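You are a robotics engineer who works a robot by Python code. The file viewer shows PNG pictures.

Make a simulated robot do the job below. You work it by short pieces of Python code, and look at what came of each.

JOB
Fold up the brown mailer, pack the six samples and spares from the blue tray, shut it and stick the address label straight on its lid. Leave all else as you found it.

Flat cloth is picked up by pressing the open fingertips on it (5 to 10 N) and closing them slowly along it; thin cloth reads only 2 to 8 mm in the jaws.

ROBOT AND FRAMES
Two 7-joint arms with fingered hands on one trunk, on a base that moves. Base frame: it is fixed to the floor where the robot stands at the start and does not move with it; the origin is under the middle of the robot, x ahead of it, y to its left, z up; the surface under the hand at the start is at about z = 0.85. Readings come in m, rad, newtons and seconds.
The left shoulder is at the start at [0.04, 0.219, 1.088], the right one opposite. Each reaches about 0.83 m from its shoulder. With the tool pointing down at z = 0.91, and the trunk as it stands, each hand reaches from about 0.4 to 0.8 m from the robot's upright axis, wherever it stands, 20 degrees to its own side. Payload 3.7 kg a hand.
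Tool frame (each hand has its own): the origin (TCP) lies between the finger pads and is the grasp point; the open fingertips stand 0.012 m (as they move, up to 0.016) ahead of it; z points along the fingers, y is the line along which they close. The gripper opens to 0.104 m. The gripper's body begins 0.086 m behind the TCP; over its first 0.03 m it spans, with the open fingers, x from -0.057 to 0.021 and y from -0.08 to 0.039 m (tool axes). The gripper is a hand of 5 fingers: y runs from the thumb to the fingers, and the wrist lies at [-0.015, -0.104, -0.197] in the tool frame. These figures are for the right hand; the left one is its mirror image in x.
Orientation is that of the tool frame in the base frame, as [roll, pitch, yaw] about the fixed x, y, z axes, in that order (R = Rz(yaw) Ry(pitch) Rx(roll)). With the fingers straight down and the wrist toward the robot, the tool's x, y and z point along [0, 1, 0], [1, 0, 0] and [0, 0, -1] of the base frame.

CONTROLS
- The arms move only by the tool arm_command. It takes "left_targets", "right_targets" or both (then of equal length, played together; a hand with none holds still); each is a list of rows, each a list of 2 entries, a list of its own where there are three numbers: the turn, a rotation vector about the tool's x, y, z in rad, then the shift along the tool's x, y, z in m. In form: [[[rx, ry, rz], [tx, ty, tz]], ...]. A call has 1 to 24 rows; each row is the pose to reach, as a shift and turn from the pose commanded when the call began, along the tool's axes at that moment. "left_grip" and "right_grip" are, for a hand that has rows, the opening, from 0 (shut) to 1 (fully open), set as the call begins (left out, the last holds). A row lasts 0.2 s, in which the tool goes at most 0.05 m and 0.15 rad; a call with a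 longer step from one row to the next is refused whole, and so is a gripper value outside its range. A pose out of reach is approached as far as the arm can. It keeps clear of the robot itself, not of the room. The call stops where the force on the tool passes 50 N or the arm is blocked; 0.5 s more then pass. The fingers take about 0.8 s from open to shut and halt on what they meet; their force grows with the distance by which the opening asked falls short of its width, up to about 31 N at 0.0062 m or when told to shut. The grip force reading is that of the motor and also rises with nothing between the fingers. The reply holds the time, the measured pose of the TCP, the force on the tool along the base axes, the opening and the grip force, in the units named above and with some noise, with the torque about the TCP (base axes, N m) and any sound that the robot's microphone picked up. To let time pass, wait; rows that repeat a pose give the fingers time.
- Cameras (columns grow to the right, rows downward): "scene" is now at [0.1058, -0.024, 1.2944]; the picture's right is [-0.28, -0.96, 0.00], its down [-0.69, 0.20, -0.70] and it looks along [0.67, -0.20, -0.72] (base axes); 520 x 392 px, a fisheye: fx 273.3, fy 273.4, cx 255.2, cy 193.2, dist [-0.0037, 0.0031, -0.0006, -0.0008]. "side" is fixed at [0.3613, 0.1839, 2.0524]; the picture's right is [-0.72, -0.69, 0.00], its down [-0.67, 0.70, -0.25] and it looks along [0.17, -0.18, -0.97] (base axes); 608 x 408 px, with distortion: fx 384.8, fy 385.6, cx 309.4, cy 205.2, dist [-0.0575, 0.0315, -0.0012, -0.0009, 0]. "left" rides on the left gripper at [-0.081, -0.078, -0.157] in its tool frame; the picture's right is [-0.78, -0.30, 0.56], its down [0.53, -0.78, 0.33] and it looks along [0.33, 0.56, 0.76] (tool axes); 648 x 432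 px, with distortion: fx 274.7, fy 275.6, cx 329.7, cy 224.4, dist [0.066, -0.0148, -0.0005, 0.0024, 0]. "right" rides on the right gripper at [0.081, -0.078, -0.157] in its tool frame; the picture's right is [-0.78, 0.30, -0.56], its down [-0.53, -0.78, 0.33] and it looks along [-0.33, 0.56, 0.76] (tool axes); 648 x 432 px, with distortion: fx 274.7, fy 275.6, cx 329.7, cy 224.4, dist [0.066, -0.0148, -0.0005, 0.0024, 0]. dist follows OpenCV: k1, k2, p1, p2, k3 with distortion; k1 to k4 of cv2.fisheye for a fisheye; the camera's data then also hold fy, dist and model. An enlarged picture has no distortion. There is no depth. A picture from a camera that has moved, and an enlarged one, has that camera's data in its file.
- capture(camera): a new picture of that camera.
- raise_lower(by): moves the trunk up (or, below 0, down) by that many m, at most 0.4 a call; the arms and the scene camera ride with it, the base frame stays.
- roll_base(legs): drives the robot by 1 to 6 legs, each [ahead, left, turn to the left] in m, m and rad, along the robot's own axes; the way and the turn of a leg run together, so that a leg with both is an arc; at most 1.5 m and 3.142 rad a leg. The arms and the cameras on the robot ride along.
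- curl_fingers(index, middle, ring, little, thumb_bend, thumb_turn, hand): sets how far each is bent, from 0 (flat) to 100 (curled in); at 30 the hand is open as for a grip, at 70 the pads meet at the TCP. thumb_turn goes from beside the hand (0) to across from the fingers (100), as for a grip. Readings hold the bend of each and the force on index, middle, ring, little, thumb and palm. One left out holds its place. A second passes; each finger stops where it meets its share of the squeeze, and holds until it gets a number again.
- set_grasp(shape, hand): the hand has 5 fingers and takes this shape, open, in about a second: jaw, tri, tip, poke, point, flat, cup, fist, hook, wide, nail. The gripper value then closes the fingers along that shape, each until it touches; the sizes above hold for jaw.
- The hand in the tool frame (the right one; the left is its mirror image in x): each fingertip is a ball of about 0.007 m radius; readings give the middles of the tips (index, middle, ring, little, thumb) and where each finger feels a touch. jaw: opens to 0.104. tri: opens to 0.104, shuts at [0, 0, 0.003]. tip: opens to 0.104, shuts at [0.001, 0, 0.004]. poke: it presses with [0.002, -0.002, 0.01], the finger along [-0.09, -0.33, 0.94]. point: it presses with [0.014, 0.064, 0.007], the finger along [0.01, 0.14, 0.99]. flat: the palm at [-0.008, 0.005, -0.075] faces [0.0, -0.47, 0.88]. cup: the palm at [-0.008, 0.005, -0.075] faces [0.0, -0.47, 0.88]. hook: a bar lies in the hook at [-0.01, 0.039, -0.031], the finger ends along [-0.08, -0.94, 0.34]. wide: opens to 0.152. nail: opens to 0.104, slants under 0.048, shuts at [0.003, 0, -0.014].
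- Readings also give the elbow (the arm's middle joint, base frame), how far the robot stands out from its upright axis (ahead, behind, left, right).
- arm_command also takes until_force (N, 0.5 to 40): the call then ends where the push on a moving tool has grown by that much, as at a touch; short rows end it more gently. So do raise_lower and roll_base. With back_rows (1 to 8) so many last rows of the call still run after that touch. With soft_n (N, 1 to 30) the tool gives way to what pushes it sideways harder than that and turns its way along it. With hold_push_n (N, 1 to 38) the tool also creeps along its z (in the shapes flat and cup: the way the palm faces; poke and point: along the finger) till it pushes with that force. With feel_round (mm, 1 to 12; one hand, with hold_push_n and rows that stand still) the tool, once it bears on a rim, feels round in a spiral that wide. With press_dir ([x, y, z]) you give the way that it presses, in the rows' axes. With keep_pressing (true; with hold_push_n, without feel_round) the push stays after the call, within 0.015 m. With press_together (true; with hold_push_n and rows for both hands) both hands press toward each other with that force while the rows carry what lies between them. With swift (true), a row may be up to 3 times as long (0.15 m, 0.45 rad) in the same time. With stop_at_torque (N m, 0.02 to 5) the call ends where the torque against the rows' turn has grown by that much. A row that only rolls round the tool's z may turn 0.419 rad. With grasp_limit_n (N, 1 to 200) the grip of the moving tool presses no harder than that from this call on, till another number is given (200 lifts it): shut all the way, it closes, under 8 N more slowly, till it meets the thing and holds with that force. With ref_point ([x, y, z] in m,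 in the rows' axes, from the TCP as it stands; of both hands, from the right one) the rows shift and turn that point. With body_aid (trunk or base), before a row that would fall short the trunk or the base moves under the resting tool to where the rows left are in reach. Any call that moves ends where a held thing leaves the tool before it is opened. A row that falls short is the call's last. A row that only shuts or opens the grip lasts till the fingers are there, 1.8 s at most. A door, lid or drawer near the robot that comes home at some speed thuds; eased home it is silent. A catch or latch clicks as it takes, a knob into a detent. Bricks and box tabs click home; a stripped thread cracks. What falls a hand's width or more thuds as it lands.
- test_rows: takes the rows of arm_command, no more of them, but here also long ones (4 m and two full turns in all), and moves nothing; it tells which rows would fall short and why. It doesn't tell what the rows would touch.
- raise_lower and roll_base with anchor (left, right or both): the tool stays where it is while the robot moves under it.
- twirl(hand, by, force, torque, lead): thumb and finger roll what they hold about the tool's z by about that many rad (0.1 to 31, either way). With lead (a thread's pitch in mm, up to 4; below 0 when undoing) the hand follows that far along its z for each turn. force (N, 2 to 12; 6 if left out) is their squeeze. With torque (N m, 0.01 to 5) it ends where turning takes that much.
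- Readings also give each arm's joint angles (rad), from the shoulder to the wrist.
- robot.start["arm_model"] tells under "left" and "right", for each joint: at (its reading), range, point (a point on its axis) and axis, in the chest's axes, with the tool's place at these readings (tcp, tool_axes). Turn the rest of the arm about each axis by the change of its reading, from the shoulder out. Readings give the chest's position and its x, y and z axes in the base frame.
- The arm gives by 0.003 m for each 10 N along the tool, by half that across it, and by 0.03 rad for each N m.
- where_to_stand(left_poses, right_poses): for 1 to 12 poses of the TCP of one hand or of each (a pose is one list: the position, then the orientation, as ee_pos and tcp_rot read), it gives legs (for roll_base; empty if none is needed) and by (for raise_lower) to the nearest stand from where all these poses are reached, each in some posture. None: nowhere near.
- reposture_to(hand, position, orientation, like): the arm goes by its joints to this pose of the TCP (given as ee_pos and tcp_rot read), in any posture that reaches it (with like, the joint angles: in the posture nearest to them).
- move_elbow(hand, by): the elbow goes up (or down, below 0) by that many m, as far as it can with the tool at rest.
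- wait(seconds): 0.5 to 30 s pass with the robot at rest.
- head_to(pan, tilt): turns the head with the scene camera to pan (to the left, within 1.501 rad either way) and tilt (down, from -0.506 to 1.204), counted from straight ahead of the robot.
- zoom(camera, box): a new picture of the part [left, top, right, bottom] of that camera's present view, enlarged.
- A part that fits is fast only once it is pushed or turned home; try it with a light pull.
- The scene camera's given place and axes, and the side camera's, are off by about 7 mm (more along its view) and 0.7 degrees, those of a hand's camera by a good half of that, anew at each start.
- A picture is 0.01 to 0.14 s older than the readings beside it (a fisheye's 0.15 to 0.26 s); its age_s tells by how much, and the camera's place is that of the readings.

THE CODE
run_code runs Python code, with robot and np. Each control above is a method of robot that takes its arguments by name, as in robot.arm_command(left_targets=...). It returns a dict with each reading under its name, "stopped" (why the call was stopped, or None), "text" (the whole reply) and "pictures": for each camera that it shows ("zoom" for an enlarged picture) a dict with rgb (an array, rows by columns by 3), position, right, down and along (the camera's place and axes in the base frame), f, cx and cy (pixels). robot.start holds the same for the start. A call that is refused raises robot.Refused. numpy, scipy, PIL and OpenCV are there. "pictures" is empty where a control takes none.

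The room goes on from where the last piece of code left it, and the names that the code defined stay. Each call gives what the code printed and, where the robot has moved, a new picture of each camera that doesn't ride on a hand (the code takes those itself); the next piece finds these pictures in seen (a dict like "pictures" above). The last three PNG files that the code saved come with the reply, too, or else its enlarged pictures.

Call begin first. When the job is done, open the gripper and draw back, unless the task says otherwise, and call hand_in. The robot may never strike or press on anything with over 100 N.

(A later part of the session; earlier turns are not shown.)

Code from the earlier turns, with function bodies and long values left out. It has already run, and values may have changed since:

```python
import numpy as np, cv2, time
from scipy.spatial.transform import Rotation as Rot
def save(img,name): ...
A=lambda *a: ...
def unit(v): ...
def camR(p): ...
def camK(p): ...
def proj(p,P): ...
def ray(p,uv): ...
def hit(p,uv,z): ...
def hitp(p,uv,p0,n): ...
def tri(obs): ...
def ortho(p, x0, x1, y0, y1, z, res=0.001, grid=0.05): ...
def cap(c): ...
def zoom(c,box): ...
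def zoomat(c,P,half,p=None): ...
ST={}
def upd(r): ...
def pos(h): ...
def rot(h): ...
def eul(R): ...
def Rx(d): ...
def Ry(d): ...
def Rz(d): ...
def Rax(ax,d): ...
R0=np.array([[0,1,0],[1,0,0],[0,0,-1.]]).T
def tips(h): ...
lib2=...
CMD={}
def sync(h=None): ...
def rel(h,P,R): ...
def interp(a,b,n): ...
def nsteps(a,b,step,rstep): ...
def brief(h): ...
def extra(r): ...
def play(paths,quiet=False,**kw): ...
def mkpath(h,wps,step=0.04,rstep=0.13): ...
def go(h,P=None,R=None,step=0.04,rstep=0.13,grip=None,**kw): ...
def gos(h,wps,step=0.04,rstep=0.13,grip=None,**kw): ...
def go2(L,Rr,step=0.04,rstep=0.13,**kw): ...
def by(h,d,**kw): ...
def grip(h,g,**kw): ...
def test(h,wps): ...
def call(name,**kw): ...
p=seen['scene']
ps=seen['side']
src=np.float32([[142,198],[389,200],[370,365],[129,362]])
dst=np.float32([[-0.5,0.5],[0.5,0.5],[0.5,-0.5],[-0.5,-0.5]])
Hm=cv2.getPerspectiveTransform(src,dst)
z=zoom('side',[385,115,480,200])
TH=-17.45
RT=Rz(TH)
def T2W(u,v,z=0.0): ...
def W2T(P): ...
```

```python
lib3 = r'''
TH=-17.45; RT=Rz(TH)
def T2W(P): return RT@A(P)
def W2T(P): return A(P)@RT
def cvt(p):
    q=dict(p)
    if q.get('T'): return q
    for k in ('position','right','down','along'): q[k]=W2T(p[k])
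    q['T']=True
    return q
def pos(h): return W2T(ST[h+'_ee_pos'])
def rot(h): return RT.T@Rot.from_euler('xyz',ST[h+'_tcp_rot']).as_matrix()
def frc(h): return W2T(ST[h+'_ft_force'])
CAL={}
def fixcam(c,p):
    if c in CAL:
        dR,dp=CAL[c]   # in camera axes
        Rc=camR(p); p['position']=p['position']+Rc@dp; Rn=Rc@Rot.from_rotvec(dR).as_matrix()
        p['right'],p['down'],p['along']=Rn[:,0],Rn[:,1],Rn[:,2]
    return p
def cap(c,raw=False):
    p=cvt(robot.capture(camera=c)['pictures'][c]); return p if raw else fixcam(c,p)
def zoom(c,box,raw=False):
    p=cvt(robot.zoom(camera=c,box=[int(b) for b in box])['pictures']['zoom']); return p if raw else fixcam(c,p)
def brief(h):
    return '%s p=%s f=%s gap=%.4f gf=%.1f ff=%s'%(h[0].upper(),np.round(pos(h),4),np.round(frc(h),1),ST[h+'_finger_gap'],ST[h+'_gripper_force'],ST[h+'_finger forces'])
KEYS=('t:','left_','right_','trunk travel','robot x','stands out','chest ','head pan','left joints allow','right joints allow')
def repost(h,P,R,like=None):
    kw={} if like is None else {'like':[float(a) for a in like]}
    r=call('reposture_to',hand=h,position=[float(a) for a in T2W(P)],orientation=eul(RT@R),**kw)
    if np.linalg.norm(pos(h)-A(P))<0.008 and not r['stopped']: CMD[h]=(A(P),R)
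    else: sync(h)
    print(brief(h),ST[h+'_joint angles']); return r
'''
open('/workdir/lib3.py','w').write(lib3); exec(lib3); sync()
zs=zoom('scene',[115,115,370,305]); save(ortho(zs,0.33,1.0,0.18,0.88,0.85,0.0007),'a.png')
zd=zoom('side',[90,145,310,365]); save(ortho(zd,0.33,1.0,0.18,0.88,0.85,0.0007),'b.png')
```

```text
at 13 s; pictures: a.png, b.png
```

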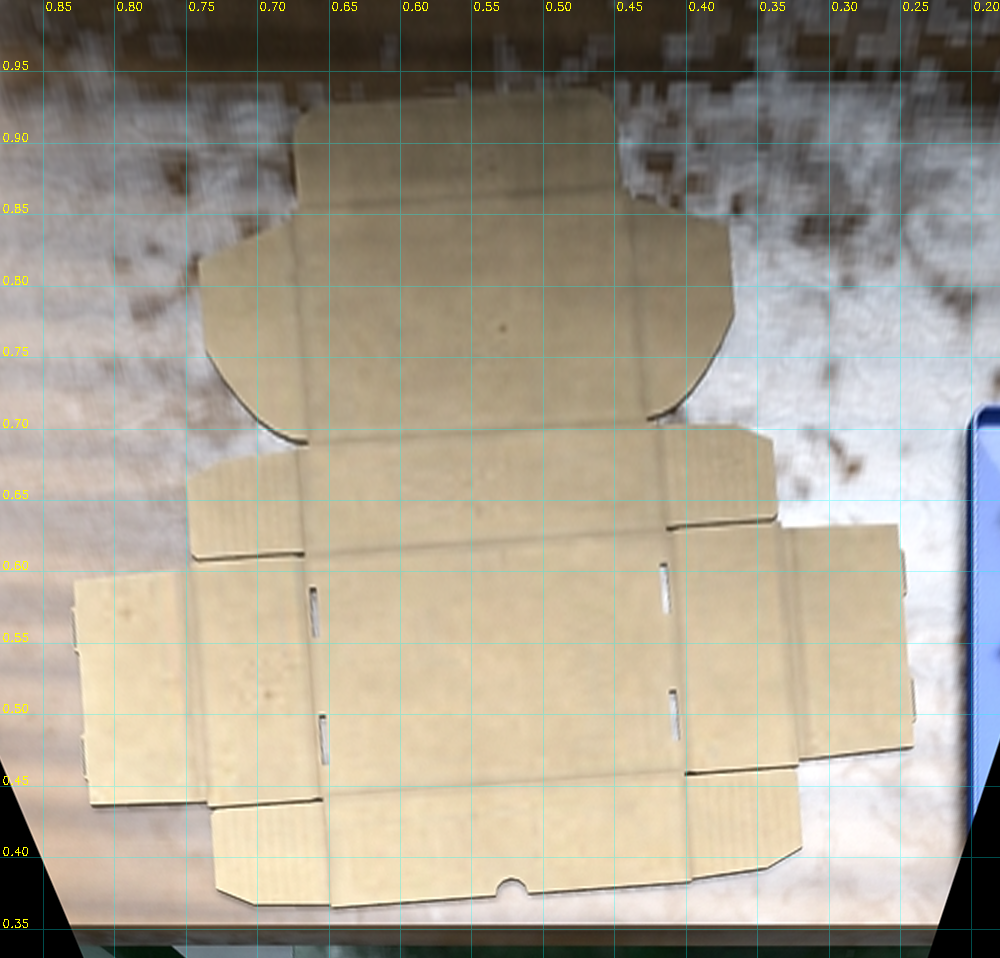

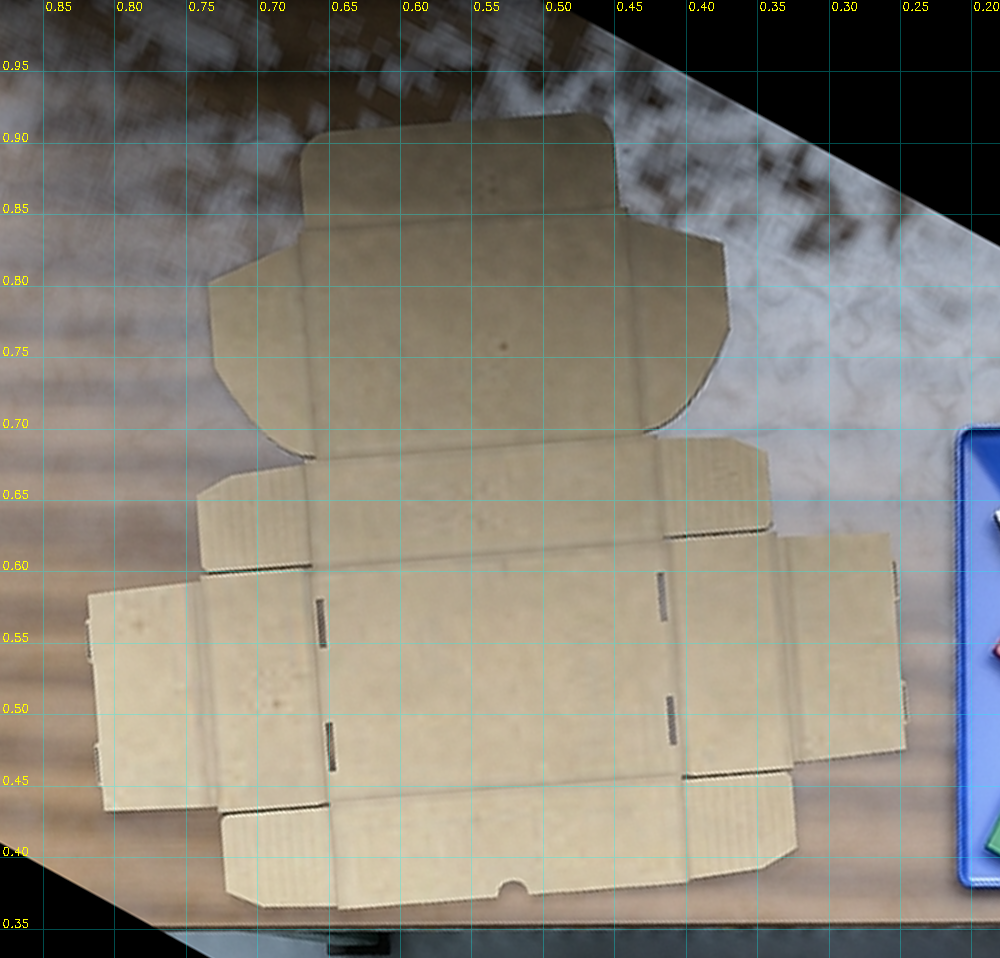

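```python
go('right',A(0.45,0.28,1.02),R0)
ims=[]
for sh,g in [('nail',0.4),('point',None),('poke',None),('flat',None),('hook',None),('tip',0.2)]:
    r=call('set_grasp',shape=sh,hand='right')
    if g is not None: grip('right',g,quiet=True)
    print(sh,ST['right_bend'],ST['right_fingertips'],ST['right_finger_gap'])
    z=zoomat('scene',pos('right')+A(-0.02,0,0.06),75); ims.append(cv2.resize(z['rgb'],(400,400)))
save(np.vstack([np.hstack(ims[:3]),np.hstack(ims[3:])]),'a.png')
print(ST['right_joint angles'],W2T(ST['right_elbow']))
```

```text
R p=[0.4531 0.2804 1.0196] f=[ 0.5 -0.  -0.2] gap=0.1036 gf=0.1 ff=[0.1, 0.0, 0.0, 0.0, 0.0, 0.0]
nail [65.0, 93.0, 95.0, 96.0, 42.0, 100.0] [[0.001, 0.0271, -0.0135], [-0.0088, -0.0047, -0.0472], [-0.0259, -0.0068, -0.0563], [-0.0365, -0.0086, -0.0624], [0.001, -0.0293, -0.0134]] 0.0406
point [26.0, 96.0, 96.0, 96.0, 100.0, 62.0] [[0.0137, 0.0666, -0.0022], [-0.0102, -0.0084, -0.0512], [-0.0248, -0.0114, -0.0573], [-0.0379, -0.0092, -0.062], [0.0182, 0.033, -0.0272]] 0.0
poke [66.0, 90.0, 91.0, 92.0, 100.0, 92.0] [[0.0018, 0.0065, 0.0049], [-0.0092, -0.0037, -0.0429], [-0.0251, -0.0066, -0.049], [-0.0375, -0.0086, -0.0542], [0.012, 0.0016, -0.0381]] 0.0
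flat [0.0, 1.0, 4.0, 13.0, 32.0, 9.0] [[0.0108, 0.0952, -0.0238], [-0.0116, 0.1042, -0.0159], [-0.0321, 0.0934, -0.0184], [-0.0568, 0.0679, -0.0284], [0.0427, 0.056, -0.047]] 0.0
hook [55.0, 49.0, 56.0, 63.0, 77.0, 14.0] [[0.0072, 0.036, -0.0136], [-0.0102, 0.0398, -0.0071], [-0.0282, 0.0326, -0.015], [-0.0479, 0.025, -0.0283], [0.0498, 0.0493, -0.043]] 0.04
tip [62.0, 93.0, 95.0, 96.0, 63.0, 100.0] [[-0.0001, 0.0164, 0.0036], [-0.0088, -0.0033, -0.0465], [-0.0255, -0.0067, -0.0554], [-0.0373, -0.0079, -0.0607], [-0.0007, -0.0166, 0.0035]] 0.0174
[1.267, 1.012, -1.101, 2.217, -2.161, 1.552, -2.051] [0.2173 0.0111 1.144 ]
at 26 s; pictures: scene, side, a.png
```

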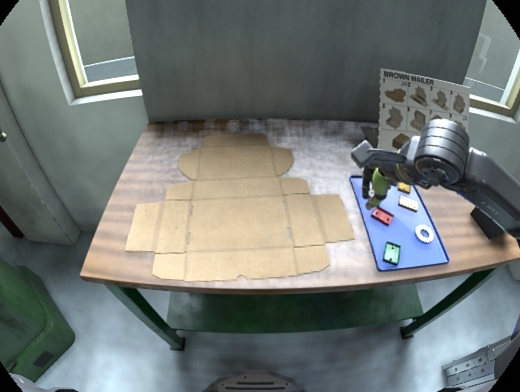

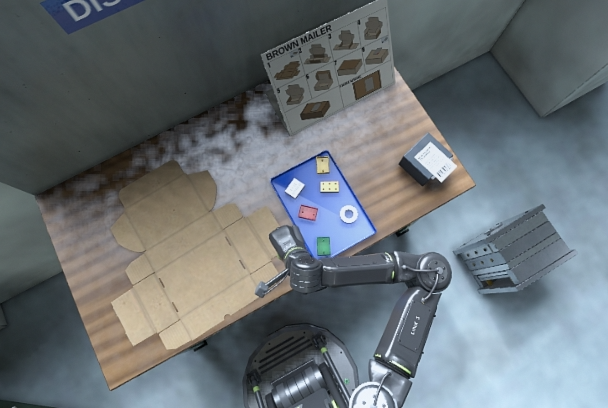

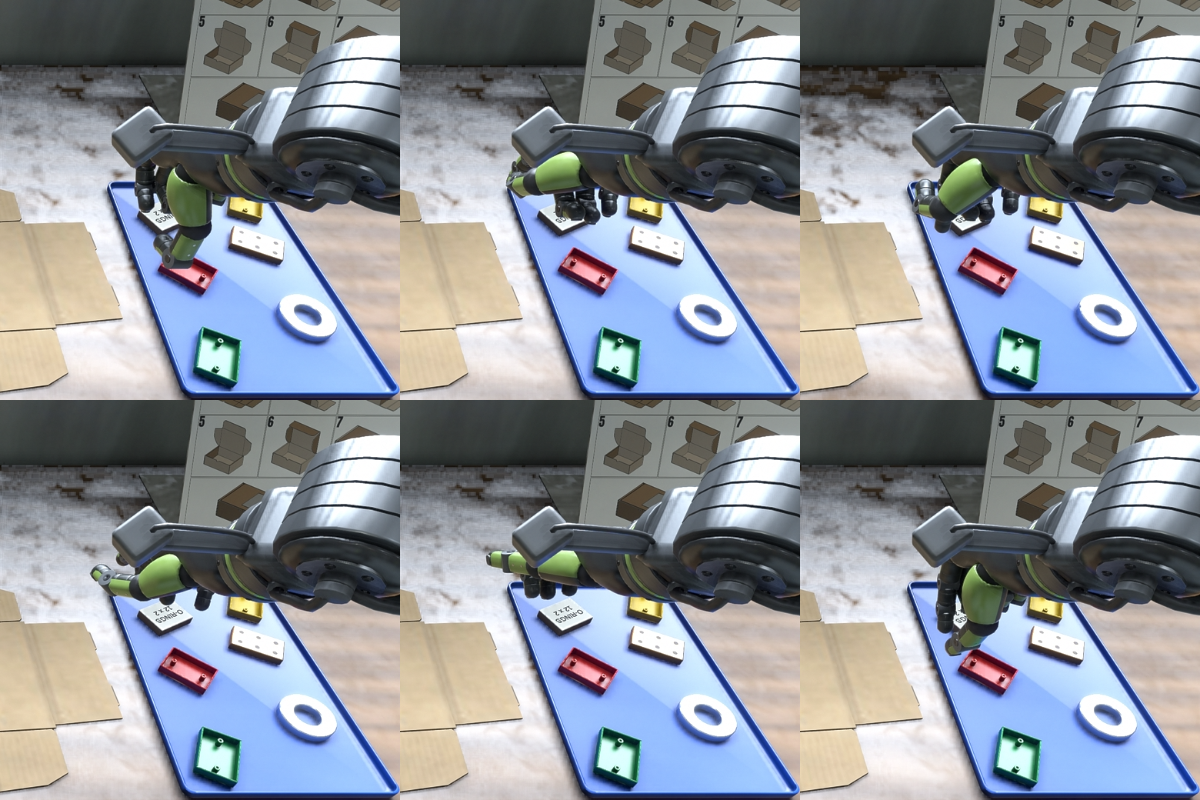

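```python
call('set_grasp',shape='nail',hand='right'); grip('right',0.3)
print(ST['right_fingertips'])
p=cap('right'); save(p['rgb'],'a.png')
z=zoomat('right',pos('right')+A(0,0,0.025),70); save(z['rgb'],'b.png')
call('set_grasp',shape='poke',hand='right')
go('right',A(0.41,0.26,0.90),R0)
r=go('right',A(0.41,0.26,0.84),R0,step=0.003,until_force=2.0)
print(r['text'])
print(tips('right'))
```

```text
R p=[0.4515 0.2798 1.0209] f=[-0.2  0.4  0.3] gap=0.0301 gf=0.1 ff=[0.0, 0.0, 0.0, 0.0, 0.0, 0.0]
[[0.0021, 0.0218, -0.0133], [-0.0088, -0.0033, -0.0465], [-0.0255, -0.0067, -0.0554], [-0.0354, -0.008, -0.0615], [0.0024, -0.0227, -0.0153]]
R p=[0.4108 0.2582 0.9008] f=[-0.4 -0.4 -0.6] gap=0.0000 gf=0.2 ff=[0.1, 0.0, 0.0, 0.1, 0.0, 0.0]
  > stopped in row 15 (right hand): the force on the tool changed by as much as was asked; the commanded pose now lies on the row's line, as far along as the tool got
  stopped: stopped in row 15 (right hand): the force on the tool changed by as much as was asked; the commanded pose now lies on the row's line, as far along as the tool got
R p=[0.4095 0.26   0.8622] f=[-0.6  1.1  2.4] gap=0.0000 gf=0.1 ff=[1.9, 0.1, 0.0, 0.1, 0.1, 0.0]
t: 35.1
left_ee_pos: [0.5886, 0.7709, 1.229]
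left_tcp_rot: [-3.14, 0.001, 1.264]
left_ft_force: [0.2, 0.2, 1.4]
left_wrist_torque: [0.0, -0.01, -0.04]
left_finger_gap: 0.1036
left_gripper_force: 0.2
left_shape: jaw
left_bend: [30.0, 30.0, 30.0, 30.0, 30.0, 97.0]
left_finger forces: [0.1, 0.0, 0.1, 0.0, 0.1, 0.0]
left_fingertips: [[-0.0065, 0.0594, 0.0027], [0.0106, 0.0586, 0.0039], [0.0276, 0.06, -0.0005], [0.043, 0.0569, -0.0195], [0.0002, -0.0593, 0.0013]]
left_joint angles: [1.667, 1.543, -0.737, 1.969, 1.67, -1.841, 0.433]
left_elbow: [0.3642, 0.9616, 1.2059]
right_ee_pos: [0.4686, 0.1252, 0.8622]
right_tcp_rot: [-3.139, 0.003, 1.266]
right_ft_force: [-0.2, 1.2, 2.4]
right_wrist_torque: [-0.01, 0.03, 0.0]
right_finger_gap: 0.0
right_gripper_force: 0.1
right_shape: poke
right_bend: [71.0, 93.0, 95.0, 96.0, 100.0, 100.0]
right_finger forces: [1.9, 0.1, 0.0, 0.1, 0.1, 0.0]
right_fingertips: [[0.0023, 0.0015, 0.0044], [-0.0091, -0.0041, -0.0468], [-0.0249, -0.0065, -0.0549], [-0.0362, -0.0088, -0.0615], [0.0063, -0.0035, -0.0406]]
right_touch: [[0.0041, 0.0049, 0.0119], -, -, -, -]
right_joint angles: [0.871, 1.136, -1.286, 2.262, -2.625, 1.222, -1.899]
right_elbow: [0.1499, -0.0553, 1.0971]
right joints allow a turn about the tool's z of: [5.411, -0.698]
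trunk travel left (down, up): [-0.425, 0.046]
robot x, y, heading: [0.1468, 0.4668, -0.303]
stands out: [0.453, 0.327, 0.6, 0.566]
chest position: [0.1485, 0.4694, 1.1881]
chest axes: [[0.9539, -0.3001, -0.0006], [0.3001, 0.9539, -0.0007], [0.0008, 0.0005, 1.0]]
head pan, tilt: [0.0, 0.799]
stopped in row 15 (right hand): the force on the tool changed by as much as was asked; the commanded pose now lies on the row's line, as far along as the tool got
[[0.411  0.2622 0.8578]
 [0.4055 0.251  0.909 ]
 [0.4031 0.2352 0.9172]
 [0.4008 0.2239 0.9238]
 [0.4061 0.2664 0.9028]]
at 35 s; pictures: scene, side, a.png, b.png
```

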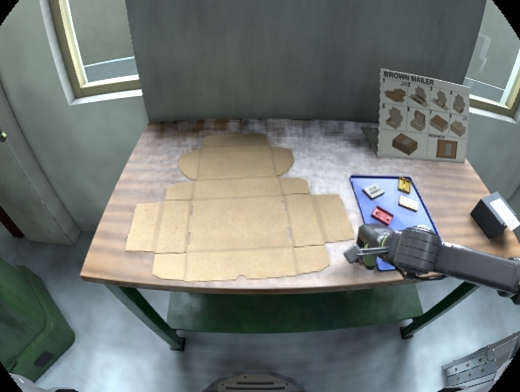

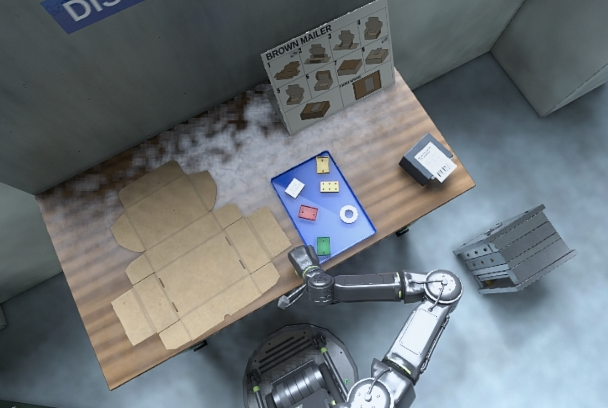

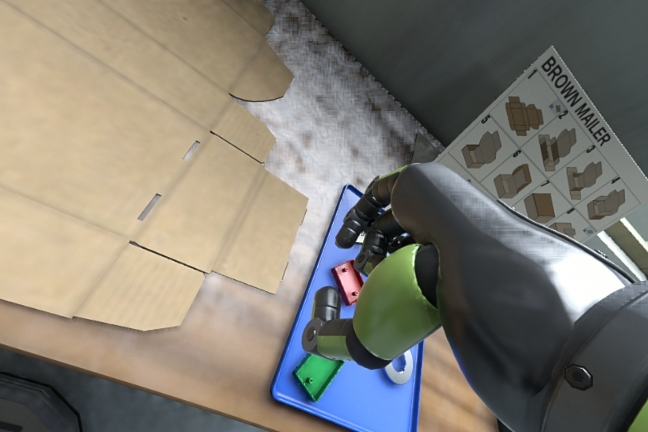

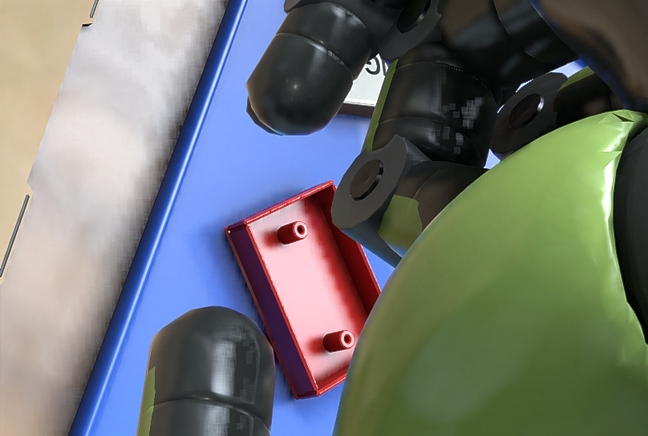

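```python
by('right',[0,0,0.02],quiet=True)
views=[]
p=cap('right',raw=True); views.append(('right',p)); save(p['rgb'],'a.png')
z=zoomat('right',A(0.47,0.30,0.85),70); save(z['rgb'],'b.png')
for P,R in [(A(0.48,0.35,1.0),R0),(A(0.55,0.40,1.05),Rz(-25)@R0),(A(0.60,0.42,1.0),Rz(30)@R0),(A(0.50,0.35,1.10),Rz(20)@Rx(20)@R0),(A(0.60,0.33,1.03),Rz(40)@Ry(-25)@R0)]:
    print(test('right',[(P,R)]).split('\n')[0])
    go('right',P,R); call('wait',seconds=0.5)
    views.append(('right',cap('right',raw=True)))
save(np.vstack([np.hstack([cv2.resize(v[1]['rgb'],(432,288)) for v in views[:3]]),np.hstack([cv2.resize(v[1]['rgb'],(432,288)) for v in views[3:6]])]),'c.png')
go('right',A(0.40,0.15,1.10),R0)
```

```text
every row is in reach
R p=[0.4807 0.3469 1.0012] f=[-0.3  1.  -0.1] gap=0.0000 gf=0.1 ff=[0.1, 0.1, 0.0, 0.0, 0.0, 0.1]
every row is in reach
R p=[0.5522 0.4002 1.0504] f=[ 0.9  0.2 -0.9] gap=0.0000 gf=0.0 ff=[0.0, 0.0, 0.1, 0.0, 0.0, 0.0]
every row is in reach
R p=[0.6024 0.4186 1.0003] f=[ 0.3 -0.7 -0.2] gap=0.0000 gf=0.0 ff=[0.1, 0.1, 0.0, 0.1, 0.1, 0.0]
every row is in reach
R p=[0.4998 0.3469 1.1007] f=[ 1.   0.3 -0.6] gap=0.0000 gf=0.1 ff=[0.0, 0.0, 0.0, 0.1, 0.0, 0.0]
every row is in reach
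  > right hand out of reach, approached as far as the arm can: row 5 (row 5: joint 7 at its end (1 is at the shoulder); short by 0.01 m and 0.052 rad)
R p=[0.5936 0.3311 1.0338] f=[ 0.1  0.1 -0.4] gap=0.0000 gf=0.0 ff=[0.0, 0.1, 0.0, 0.0, 0.0, 0.0]
  ! off right 0.013 0.042
R p=[0.3945 0.1556 1.1104] f=[ 0.4 -0.1  1.1] gap=0.0000 gf=0.0 ff=[0.1, 0.0, 0.1, 0.0, 0.0, 0.0]
at 49 s; pictures: scene, side, a.png, b.png, c.png
```

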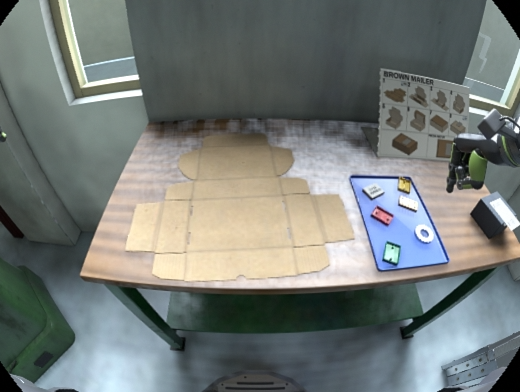

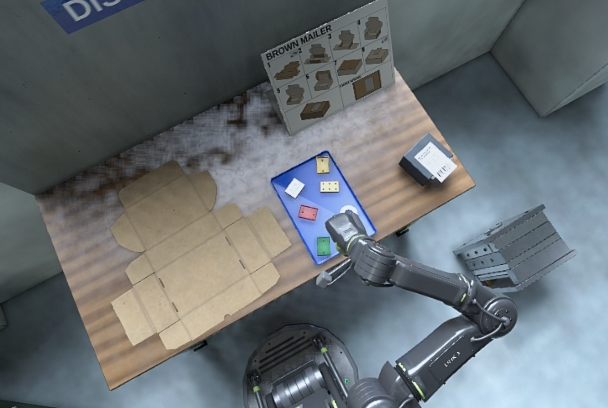

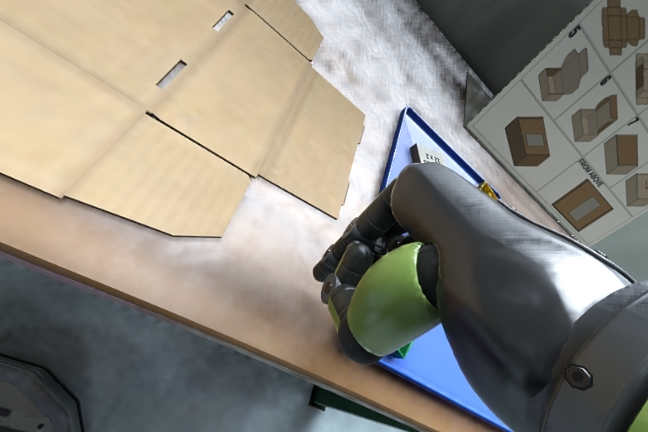

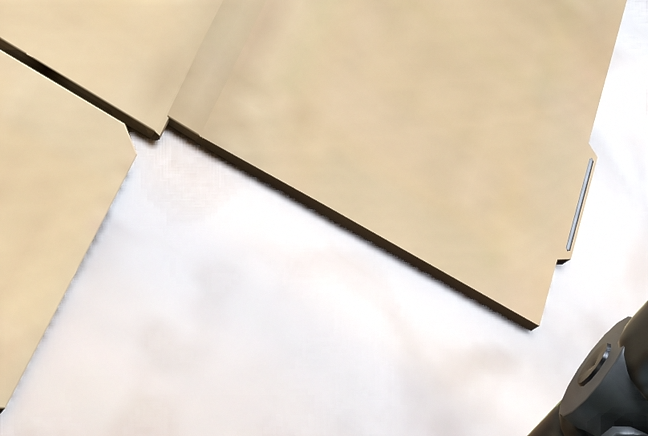

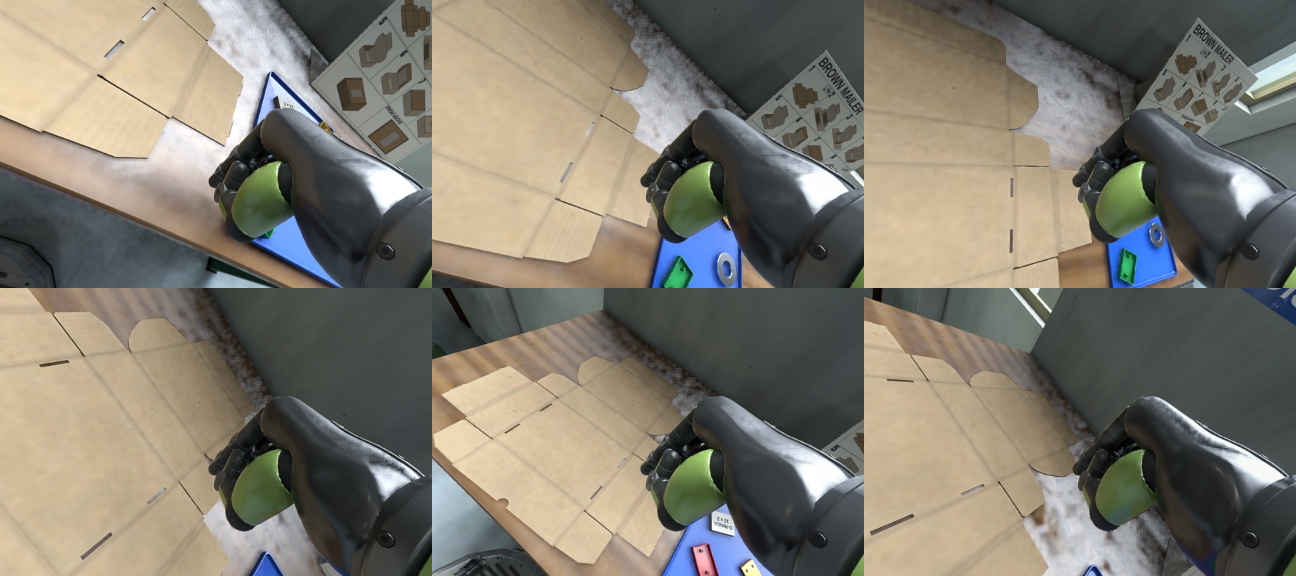

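```python
lib2=lib2.replace("if r['stopped'] or 'hold_push_n' in kw or 'soft_n' in kw: sync(h)","if r['stopped'] or 'hold_push_n' in kw or 'soft_n' in kw or (h+' hand out of reach') in ex: sync(h)")
open('/workdir/lib2.py','w').write(lib2); exec(lib2); exec(lib3); sync()
for P,R in [(A(0.50,0.75,1.0),R0),(A(0.55,0.68,1.05),Rz(25)@R0),(A(0.58,0.68,1.0),Rz(-20)@R0),(A(0.50,0.72,1.10),Rz(-15)@Rx(-20)@R0),(A(0.45,0.78,0.93),R0)]:
    t=test('left',[(P,R)]).split('\n')[0]; print(t)
    go('left',P,R); call('wait',seconds=0.5)
    views.append(('left',cap('left',raw=True)))
go('left',A(0.42,0.90,1.10),R0)
for pan,tilt in [(0.3,0.9),(-0.3,0.7),(0.0,0.8)]:
    call('head_to',pan=pan,tilt=tilt); call('wait',seconds=0.5)
    p=cap('scene',raw=True); u,v=proj(p,A(0.6,0.54,0.85))
    views.append(('scene',zoom('scene',[u-125,v-100,u+125,v+90],raw=True)))
views.append(('side',zoom('side',[90,145,310,365],raw=True)))
ors=[ortho(p,0.33,1.0,0.18,0.88,0.853,0.0007,grid=0) for c,p in views]
sm=[cv2.resize(o,(300,287)) for o in ors]
save(np.vstack([np.hstack(sm[i:i+5]) for i in (0,5,10)]),'a.png')
```

```text
every row is in reach
L p=[0.5014 0.7506 1.0007] f=[-0.2 -0.4  0.2] gap=0.1036 gf=0.0 ff=[0.0, 0.1, 0.0, 0.0, 0.1, 0.0]
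every row is in reach
L p=[0.5523 0.6793 1.0517] f=[0.2 0.4 0. ] gap=0.1036 gf=0.0 ff=[0.0, 0.1, 0.0, 0.0, 0.0, 0.0]
every row is in reach
L p=[0.5816 0.6811 1.0006] f=[ 0.8 -0.2  0. ] gap=0.1036 gf=0.0 ff=[0.0, 0.0, 0.0, 0.1, 0.1, 0.1]
every row is in reach
L p=[0.4983 0.7205 1.103 ] f=[ 0.2 -0.   0.2] gap=0.1036 gf=0.1 ff=[0.1, 0.0, 0.0, 0.1, 0.1, 0.0]
every row is in reach
L p=[0.4499 0.778  0.9299] f=[-0.1 -0.   0.6] gap=0.1036 gf=0.0 ff=[0.1, 0.0, 0.0, 0.0, 0.0, 0.0]
L p=[0.422  0.8998 1.1004] f=[ 1.  -0.3  0.1] gap=0.1036 gf=0.1 ff=[0.0, 0.1, 0.1, 0.1, 0.0, 0.0]
at 68 s; pictures: scene, side, a.png
```

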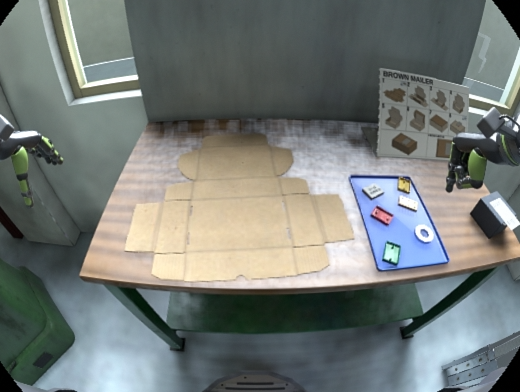

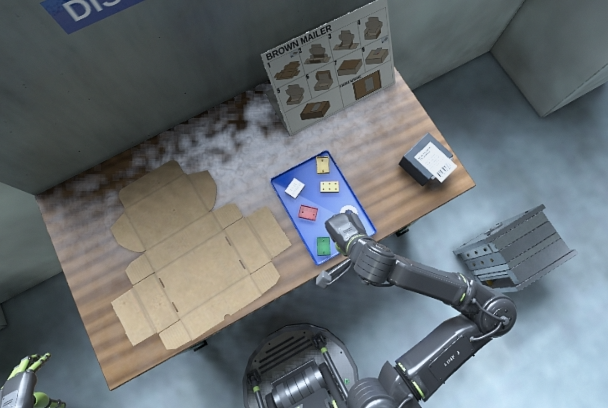

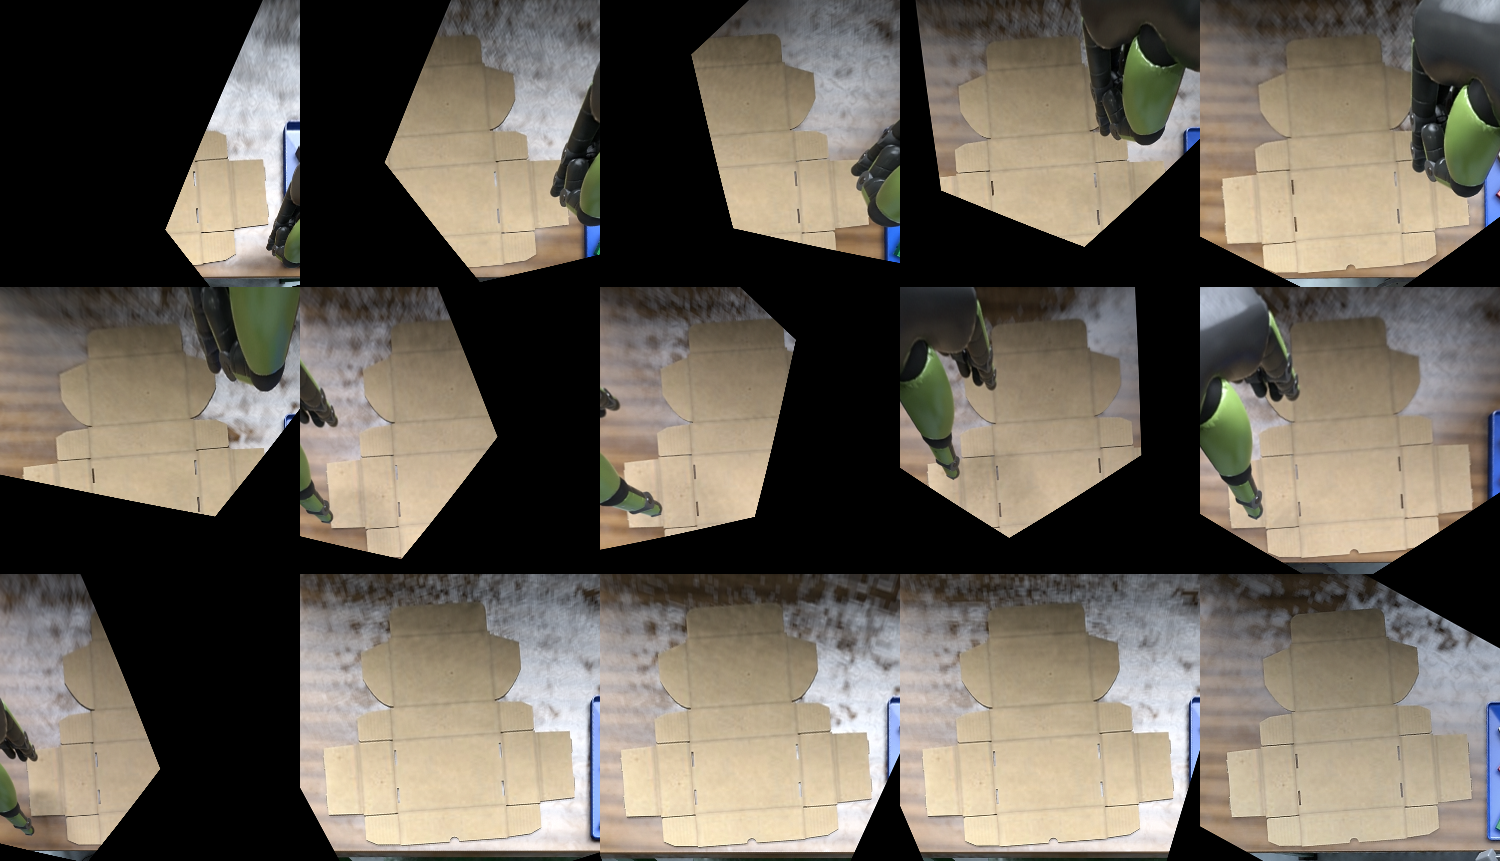

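```python
from scipy.optimize import least_squares
def feat(o):
    f=np.log(cv2.GaussianBlur(o.astype(np.float32),(0,0),1.5)+10)
    g=f.mean(2); c=(f[...,0]-f[...,2])
    m=np.hypot(cv2.Sobel(g,cv2.CV_32F,1,0),cv2.Sobel(g,cv2.CV_32F,0,1))+2*np.hypot(cv2.Sobel(c,cv2.CV_32F,1,0),cv2.Sobel(c,cv2.CV_32F,0,1))
    return np.sqrt(np.minimum(m,0.8))
F=[feat(o) for o in ors]
kp=[(313,590),(315,636),(323,716),(326,763),(664,565),(666,612),(673,691),(677,739),(305,553),(322,800),(668,527),(686,772),(193,559),(210,807),(779,520),(798,765),(90,804),(75,581),(898,524),(913,746),(512,882),(332,906),(692,880),(217,888),(802,848),(305,442),(650,419),(200,262),(728,226),(772,440),(187,480)]
ref=13; hw=28; S=26
obs=[]
for j,(x,y) in enumerate(kp):
    y+=4
    tpl=F[ref][y-hw:y+hw+1,x-hw:x+hw+1]
    for i,(c,p) in enumerate(views):
        x0,y0=max(0,x-hw-S),max(0,y-hw-S)
        reg=F[i][y0:y+hw+S+1,x0:x+hw+S+1]
        res=cv2.matchTemplate(reg,tpl,cv2.TM_CCOEFF_NORMED); _,mx,_,loc=cv2.minMaxLoc(res)
        xx,yy=x0+loc[0]+hw,y0+loc[1]+hw
        if mx<0.72 or ors[i][yy-hw:yy+hw,xx-hw:xx+hw].max(2).min()<5: continue
        P=A(1.0-yy*0.0007,0.88-xx*0.0007,0.853)
        obs.append((i,j,proj(p,P),P))
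print(len(obs),np.bincount([o[0] for o in obs]))
cams=['right','left','scene','side']
def withcal(p,x):
    q=dict(p); Rc=camR(p); q['position']=p['position']+Rc@x[3:6]; Rn=Rc@Rot.from_rotvec(x[:3]).as_matrix()
    q['right'],q['down'],q['along']=Rn[:,0],Rn[:,1],Rn[:,2]; return q
X0=np.array([[1.0-(y+4)*0.0007,0.88-x*0.0007] for x,y in kp])
byv={i:[o for o in obs if o[0]==i] for i in range(len(views))}
def resid(x,prior=True):
    X=x[24:24+2*len(kp)].reshape(-1,2); pv=x[24+2*len(kp):].reshape(-1,6); out=[]
    for i,(c,p) in enumerate(views):
        if not byv[i]: continue
        k=cams.index(c); q=withcal(p,x[6*k:6*k+6]+pv[i])
        P=hit(q,np.array([o[2] for o in byv[i]]),0.853)
        out.append(((P[:,:2]-X[[o[1] for o in byv[i]]])/0.001).ravel())
    if prior:
        for k in range(4):
            s=0.55 if k<2 else 1
            out.append(x[6*k:6*k+3]/(0.012*s)); out.append(x[6*k+3:6*k+6]/(A(0.006,0.006,0.012)*s))
        out.append((pv/A(0.002,0.002,0.002,0.0007,0.0007,0.0007)).ravel()); out.append(((X-X0)/0.05).ravel())
    return np.concatenate(out)
x0=np.r_[np.zeros(24),X0.ravel(),np.zeros(6*len(views))]
sol=least_squares(resid,x0,loss='soft_l1',x_scale=0.005,max_nfev=60)
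print('before',np.median(np.abs(resid(x0,False))),'after',np.median(np.abs(resid(sol.x,False))))
for k,c in enumerate(cams): print(c,np.degrees(sol.x[6*k:6*k+3]),sol.x[6*k+3:6*k+6]); CAL[c]=(sol.x[6*k:6*k+3].copy(),sol.x[6*k+3:6*k+6].copy())
print(np.abs(sol.x[24+2*len(kp):].reshape(-1,6)).max(0))
print(CAL)
```

```text
275 [10 13 11 13 24 13 12 11 11 23 12 31 30 31 30]
before 2.8263576651710864 after 0.18071370740807557
right [ 0.0625  0.1738 -0.012 ] [0.0009 0.0029 0.0021]
left [-0.5894  0.0684 -0.049 ] [-0.0011  0.0023 -0.001 ]
scene [-0.1751  0.0451 -0.3159] [-0.0037  0.0026  0.0131]
side [-0.1006 -0.1851 -0.0943] [-0.      0.0001  0.0017]
[0.0014 0.0014 0.0013 0.0007 0.0004 0.0002]
{'right': (array([ 0.0011,  0.003 , -0.0002]), array([0.0009, 0.0029, 0.0021])), 'left': (array([-0.0103,  0.0012, -0.0009]), array([-0.0011,  0.0023, -0.001 ])), 'scene': (array([-0.0031,  0.0008, -0.0055]), array([-0.0037,  0.0026,  0.0131])), 'side': (array([-0.0018, -0.0032, -0.0016]), array([-0.    ,  0.0001,  0.0017]))}
at 68 s; pictures: none, as the robot has not moved
```

```python
X=sol.x[24:24+2*len(kp)].reshape(-1,2)
def orthoB(p,O,yaw,a0,a1,b0,b1,z,res=0.0005,grid=0.02):
    q=dict(p); R=Rz(yaw)
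    q['position']=(p['position']-A(O[0],O[1],0))@R
    for k in ('right','down','along'): q[k]=p[k]@R
    return ortho(q,a0,a1,b0,b1,z,res,grid)
L=X[0:4].mean(0); Rr=X[4:8].mean(0); O=(L+Rr)/2; yaw=np.degrees(np.arctan2(-(L-Rr)[0],(L-Rr)[1]))
print(O,yaw,np.linalg.norm(L-Rr))
z=zoom('scene',[120,165,365,290]); im=orthoB(z,O,yaw,-0.18,0.18,-0.3,0.3,0.853,0.0005,0.02); save(im,'a.png')
z=zoom('scene',[170,120,310,210]); im=orthoB(z,O,yaw,0.07,0.41,-0.21,0.21,0.853,0.0005,0.02); save(im,'b.png')
```

```text
[0.5277 0.5355] 4.4073700904531945 0.24047997108449143
at 68 s; pictures: a.png, b.png
```

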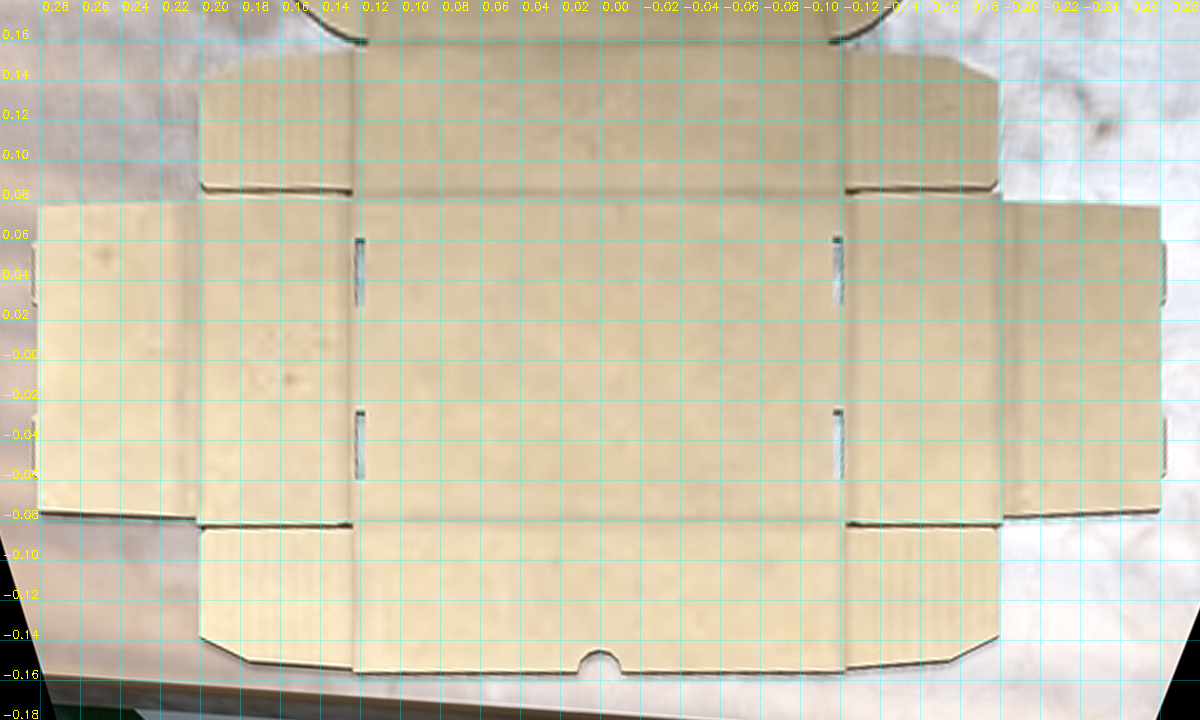

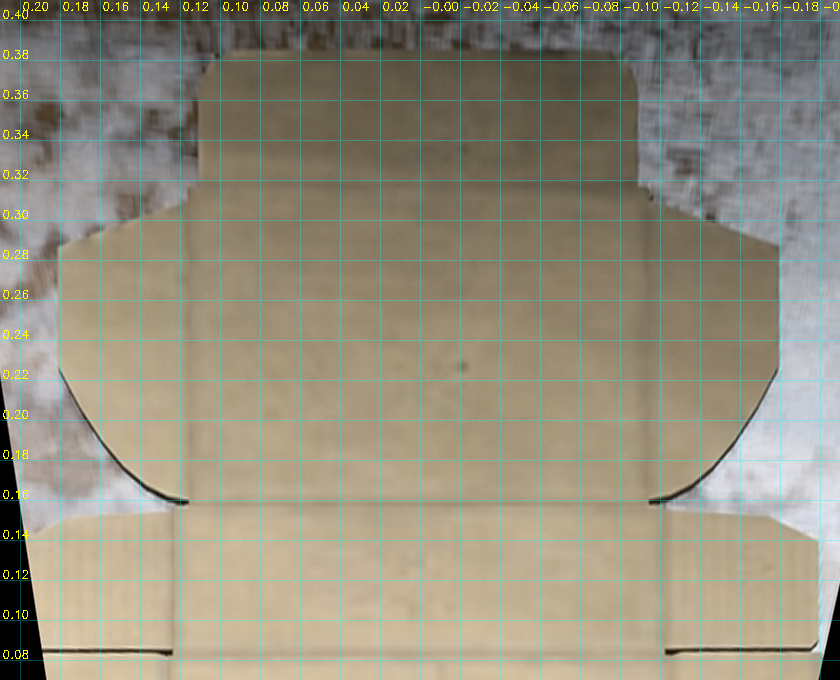

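```python
lib4 = r'''
AM=robot.start['arm_model']
def chestT():
    return W2T(ST['chest position']), RT.T@A(ST['chest axes']).T
def fk(h,q,full=False):
    m=AM[h]; R=np.eye(3); t=np.zeros(3); pts=[]; axs=[]
    for i in range(7):
        p=A(m['point'][i]); ax=unit(m['axis'][i])
        pts.append(R@p+t); axs.append(R@ax)
        Ri=Rot.from_rotvec(ax*(q[i]-m['at'][i])).as_matrix()
        t=t+R@(p-Ri@p); R=R@Ri
    c,Rc=chestT()
    P=c+Rc@(R@A(m['tcp'])+t); Ro=Rc@R@A(m['tool_axes']).T
    if full: return P,Ro,c+np.array(pts)@Rc.T,np.array(axs)@Rc.T
    return P,Ro
def ik(h,P,R,q0=None,it=120,mid=0.0):
    q=A(q0 if q0 is not None else ST[h+'_joint angles']).copy(); rg=A(AM[h]['range']); lo,hi=rg[:,0]+0.03,rg[:,1]-0.03
    for k in range(it):
        p,Ro,pts,axs=fk(h,q,True)
        e=np.r_[A(P)-p,0.3*Rot.from_matrix(R@Ro.T).as_rotvec()]
        if np.linalg.norm(e)<3e-4 and (mid==0 or k>40): break
        J=np.vstack([np.cross(axs,p-pts).T,0.3*axs.T])
        w=np.ones(7)
        for _ in range(2):
            Jw=J*w; Ji=Jw.T@np.linalg.inv(Jw@Jw.T+1e-4*np.eye(6)); dq=w*(Ji@e)
            blk=((q<=lo+1e-6)&(dq<0))|((q>=hi-1e-6)&(dq>0))
            if not blk.any(): break
            w[blk]=0
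        if mid and k<=40:
            x=(q-(lo+hi)/2)/((hi-lo)/2); dq=dq+(np.eye(7)-Ji@Jw)@(-mid*x**3)*w
        s=np.abs(dq).max()
        if s>0.25: dq*=0.25/s
        q=np.clip(q+dq,lo,hi)
    return q,float(np.linalg.norm(e))
# ---- box model (blank axes: x=to the lid, y=left, z up; origin floor middle on the table) ----
BX={'O':A(0.5297,0.5357,0.85),'yaw':4.4}
TK=0.003
def B2T(p): return BX['O']+A(p)@Rz(BX['yaw']).T
def T2B(p): return (A(p)-BX['O'])@Rz(BX['yaw'])
def RB(R=None): return Rz(BX['yaw'])@(R0 if R is None else R)
ANG=dict(F=0,B=0,lid=0,tuck=0,dL=0,dR=0,eFL=0,eFR=0,eBL=0,eBR=0,sL=0,sR=0,pL=0,pR=0,iL=0,iR=0)
HZ=0.0015
def panels(ang=None):
    g=dict(ANG); g.update(ang or {}); out={}
    I=(np.eye(3),np.zeros(3))
    def hinge(par,p,ax,d):
        Ri=Rax(ax,d); p=A(p[0],p[1],HZ); return (par[0]@Ri, par[1]+par[0]@(p-Ri@p))
    def add(n,T,poly): out[n]=(np.c_[A(poly),np.full(len(poly),HZ)]@T[0].T+T[1],T)
    add('floor',I,[(-.082,-.125),(.082,-.125),(.082,.125),(-.082,.125)])
    TF=hinge(I,(-.082,0),(0,1,0),g['F']); add('F',TF,[(-.082,-.123),(-.082,.123),(-.157,.123),(-.157,-.123)])
    TB=hinge(I,(.082,0),(0,-1,0),g['B']); add('B',TB,[(.082,-.123),(.082,.123),(.157,.123),(.157,-.123)])
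    TL=hinge(TB,(.157,0),(0,-1,0),g['lid']); add('lid',TL,[(.157,-.115),(.157,.115),(.315,.115),(.315,-.115)])
    TT=hinge(TL,(.315,0),(0,-1,0),g['tuck']); add('tuck',TT,[(.315,-.11),(.315,.11),(.368,.11),(.379,.106),(.383,.095),(.383,-.095),(.379,-.106),(.368,-.11)])
    for s,n in ((1,'L'),(-1,'R')):
        for t,Tp,m in ((-1,TF,'F'),(1,TB,'B')):
            add('e'+m+n,hinge(Tp,(0,s*.123),(s,0,0),g['e'+m+n]),[(t*a,s*b) for a,b in [(.085,.123),(.085,.196),(.089,.2),(.138,.2),(.151,.174),(.154,.123)]])
        add('d'+n,hinge(TL,(0,s*.115),(s,0,0),g['d'+n]),[(a,s*b) for a,b in [(.158,.115),(.162,.131),(.175,.148),(.197,.165),(.224,.18),(.285,.18),(.308,.115)]])
        T1=hinge(I,(0,s*.125),(s,0,0),g['s'+n]); add('s'+n,T1,[(a,s*b) for a,b in [(-.082,.125),(.082,.125),(.082,.2005),(-.082,.2005)]])
        T2=hinge(T1,(0,s*.2005),(s,0,0),g['p'+n]); add('p'+n,T2,[(a,s*b) for a,b in [(-.078,.2005),(.078,.2005),(.078,.2075),(-.078,.2075)]])
        T3=hinge(T2,(0,s*.2075),(s,0,0),g['i'+n]); add('i'+n,T3,[(a,s*b) for a,b in [(-.078,.2075),(.078,.2075),(.076,.2805),(-.076,.2805)]])
    return out
def overlay(p,ang=None,only=None,col=(255,0,0),pts=None):
    im=np.ascontiguousarray(p['rgb']).copy()
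    for n,(poly,T) in panels(ang).items():
        if only is not None and n not in only: continue
        Q=np.concatenate([np.linspace(poly[i],poly[(i+1)%len(poly)],6,endpoint=False) for i in range(len(poly))])
        W=B2T(Q)
        if ((W-p['position'])@p['along']).min()<0.02: continue
        cv2.polylines(im,[np.round(proj(p,W)*16).astype(np.int32)],True,col,1,cv2.LINE_AA,4)
    if pts is not None:
        for u in proj(p,A(pts).reshape(-1,3)): cv2.circle(im,(int(round(u[0])),int(round(u[1]))),3,(0,255,255),1)
    return im
'''
open('/workdir/lib4.py','w').write(lib4); exec(lib4)
for h in ('left','right'):
    P,R=fk(h,ST[h+'_joint angles']); print(h,P-pos(h),np.degrees(Rot.from_matrix(R.T@rot(h)).magnitude()),ST[h+'_joint angles'])
q=A(ST['right_joint angles']); q2=q.copy(); q2[4]+=np.pi; q2[5]*=-1; q2[6]+=np.pi
print(q2,fk('right',q2)[0],pos('right'))
go('right',A(0.40,0.15,1.22),R0)
q=A(ST['right_joint angles']); q2=q.copy(); q2[4]+=np.pi; q2[5]*=-1; q2[6]+=np.pi
try: repost('right',A(0.40,0.15,1.22),R0,like=q2)
except Exception as e: print(e)
z=zoom('scene',[115,115,370,305]); save(overlay(z),'a.png')
```

```text
left [-0.0039 -0.0009  0.0009] 0.13056211359906025 [1.246, 1.546, -0.85, 2.016, 1.442, -1.354, 0.476]
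right [-0.0032 -0.0014  0.0009] 0.16057626003377473 [1.868, 1.461, -1.407, 2.199, -1.691, 1.478, -2.379]
[ 1.868   1.461  -1.407   2.199   1.4506 -1.478   0.7626] [0.3914 0.154  1.1105] [0.3945 0.1555 1.1095]
R p=[0.3977 0.1489 1.2205] f=[1.1 0.1 0. ] gap=0.0000 gf=0.1 ff=[0.1, 0.0, 0.0, 0.1, 0.1, 0.0]
R p=[0.4009 0.1502 1.2199] f=[ 0.3 -0.6 -0.1] gap=0.0000 gf=0.0 ff=[0.0, 0.1, 0.1, 0.0, 0.0, 0.0] [1.99, 1.306, -1.213, 1.988, 1.571, -1.721, 0.674]
at 75 s; pictures: scene, side, a.png
```

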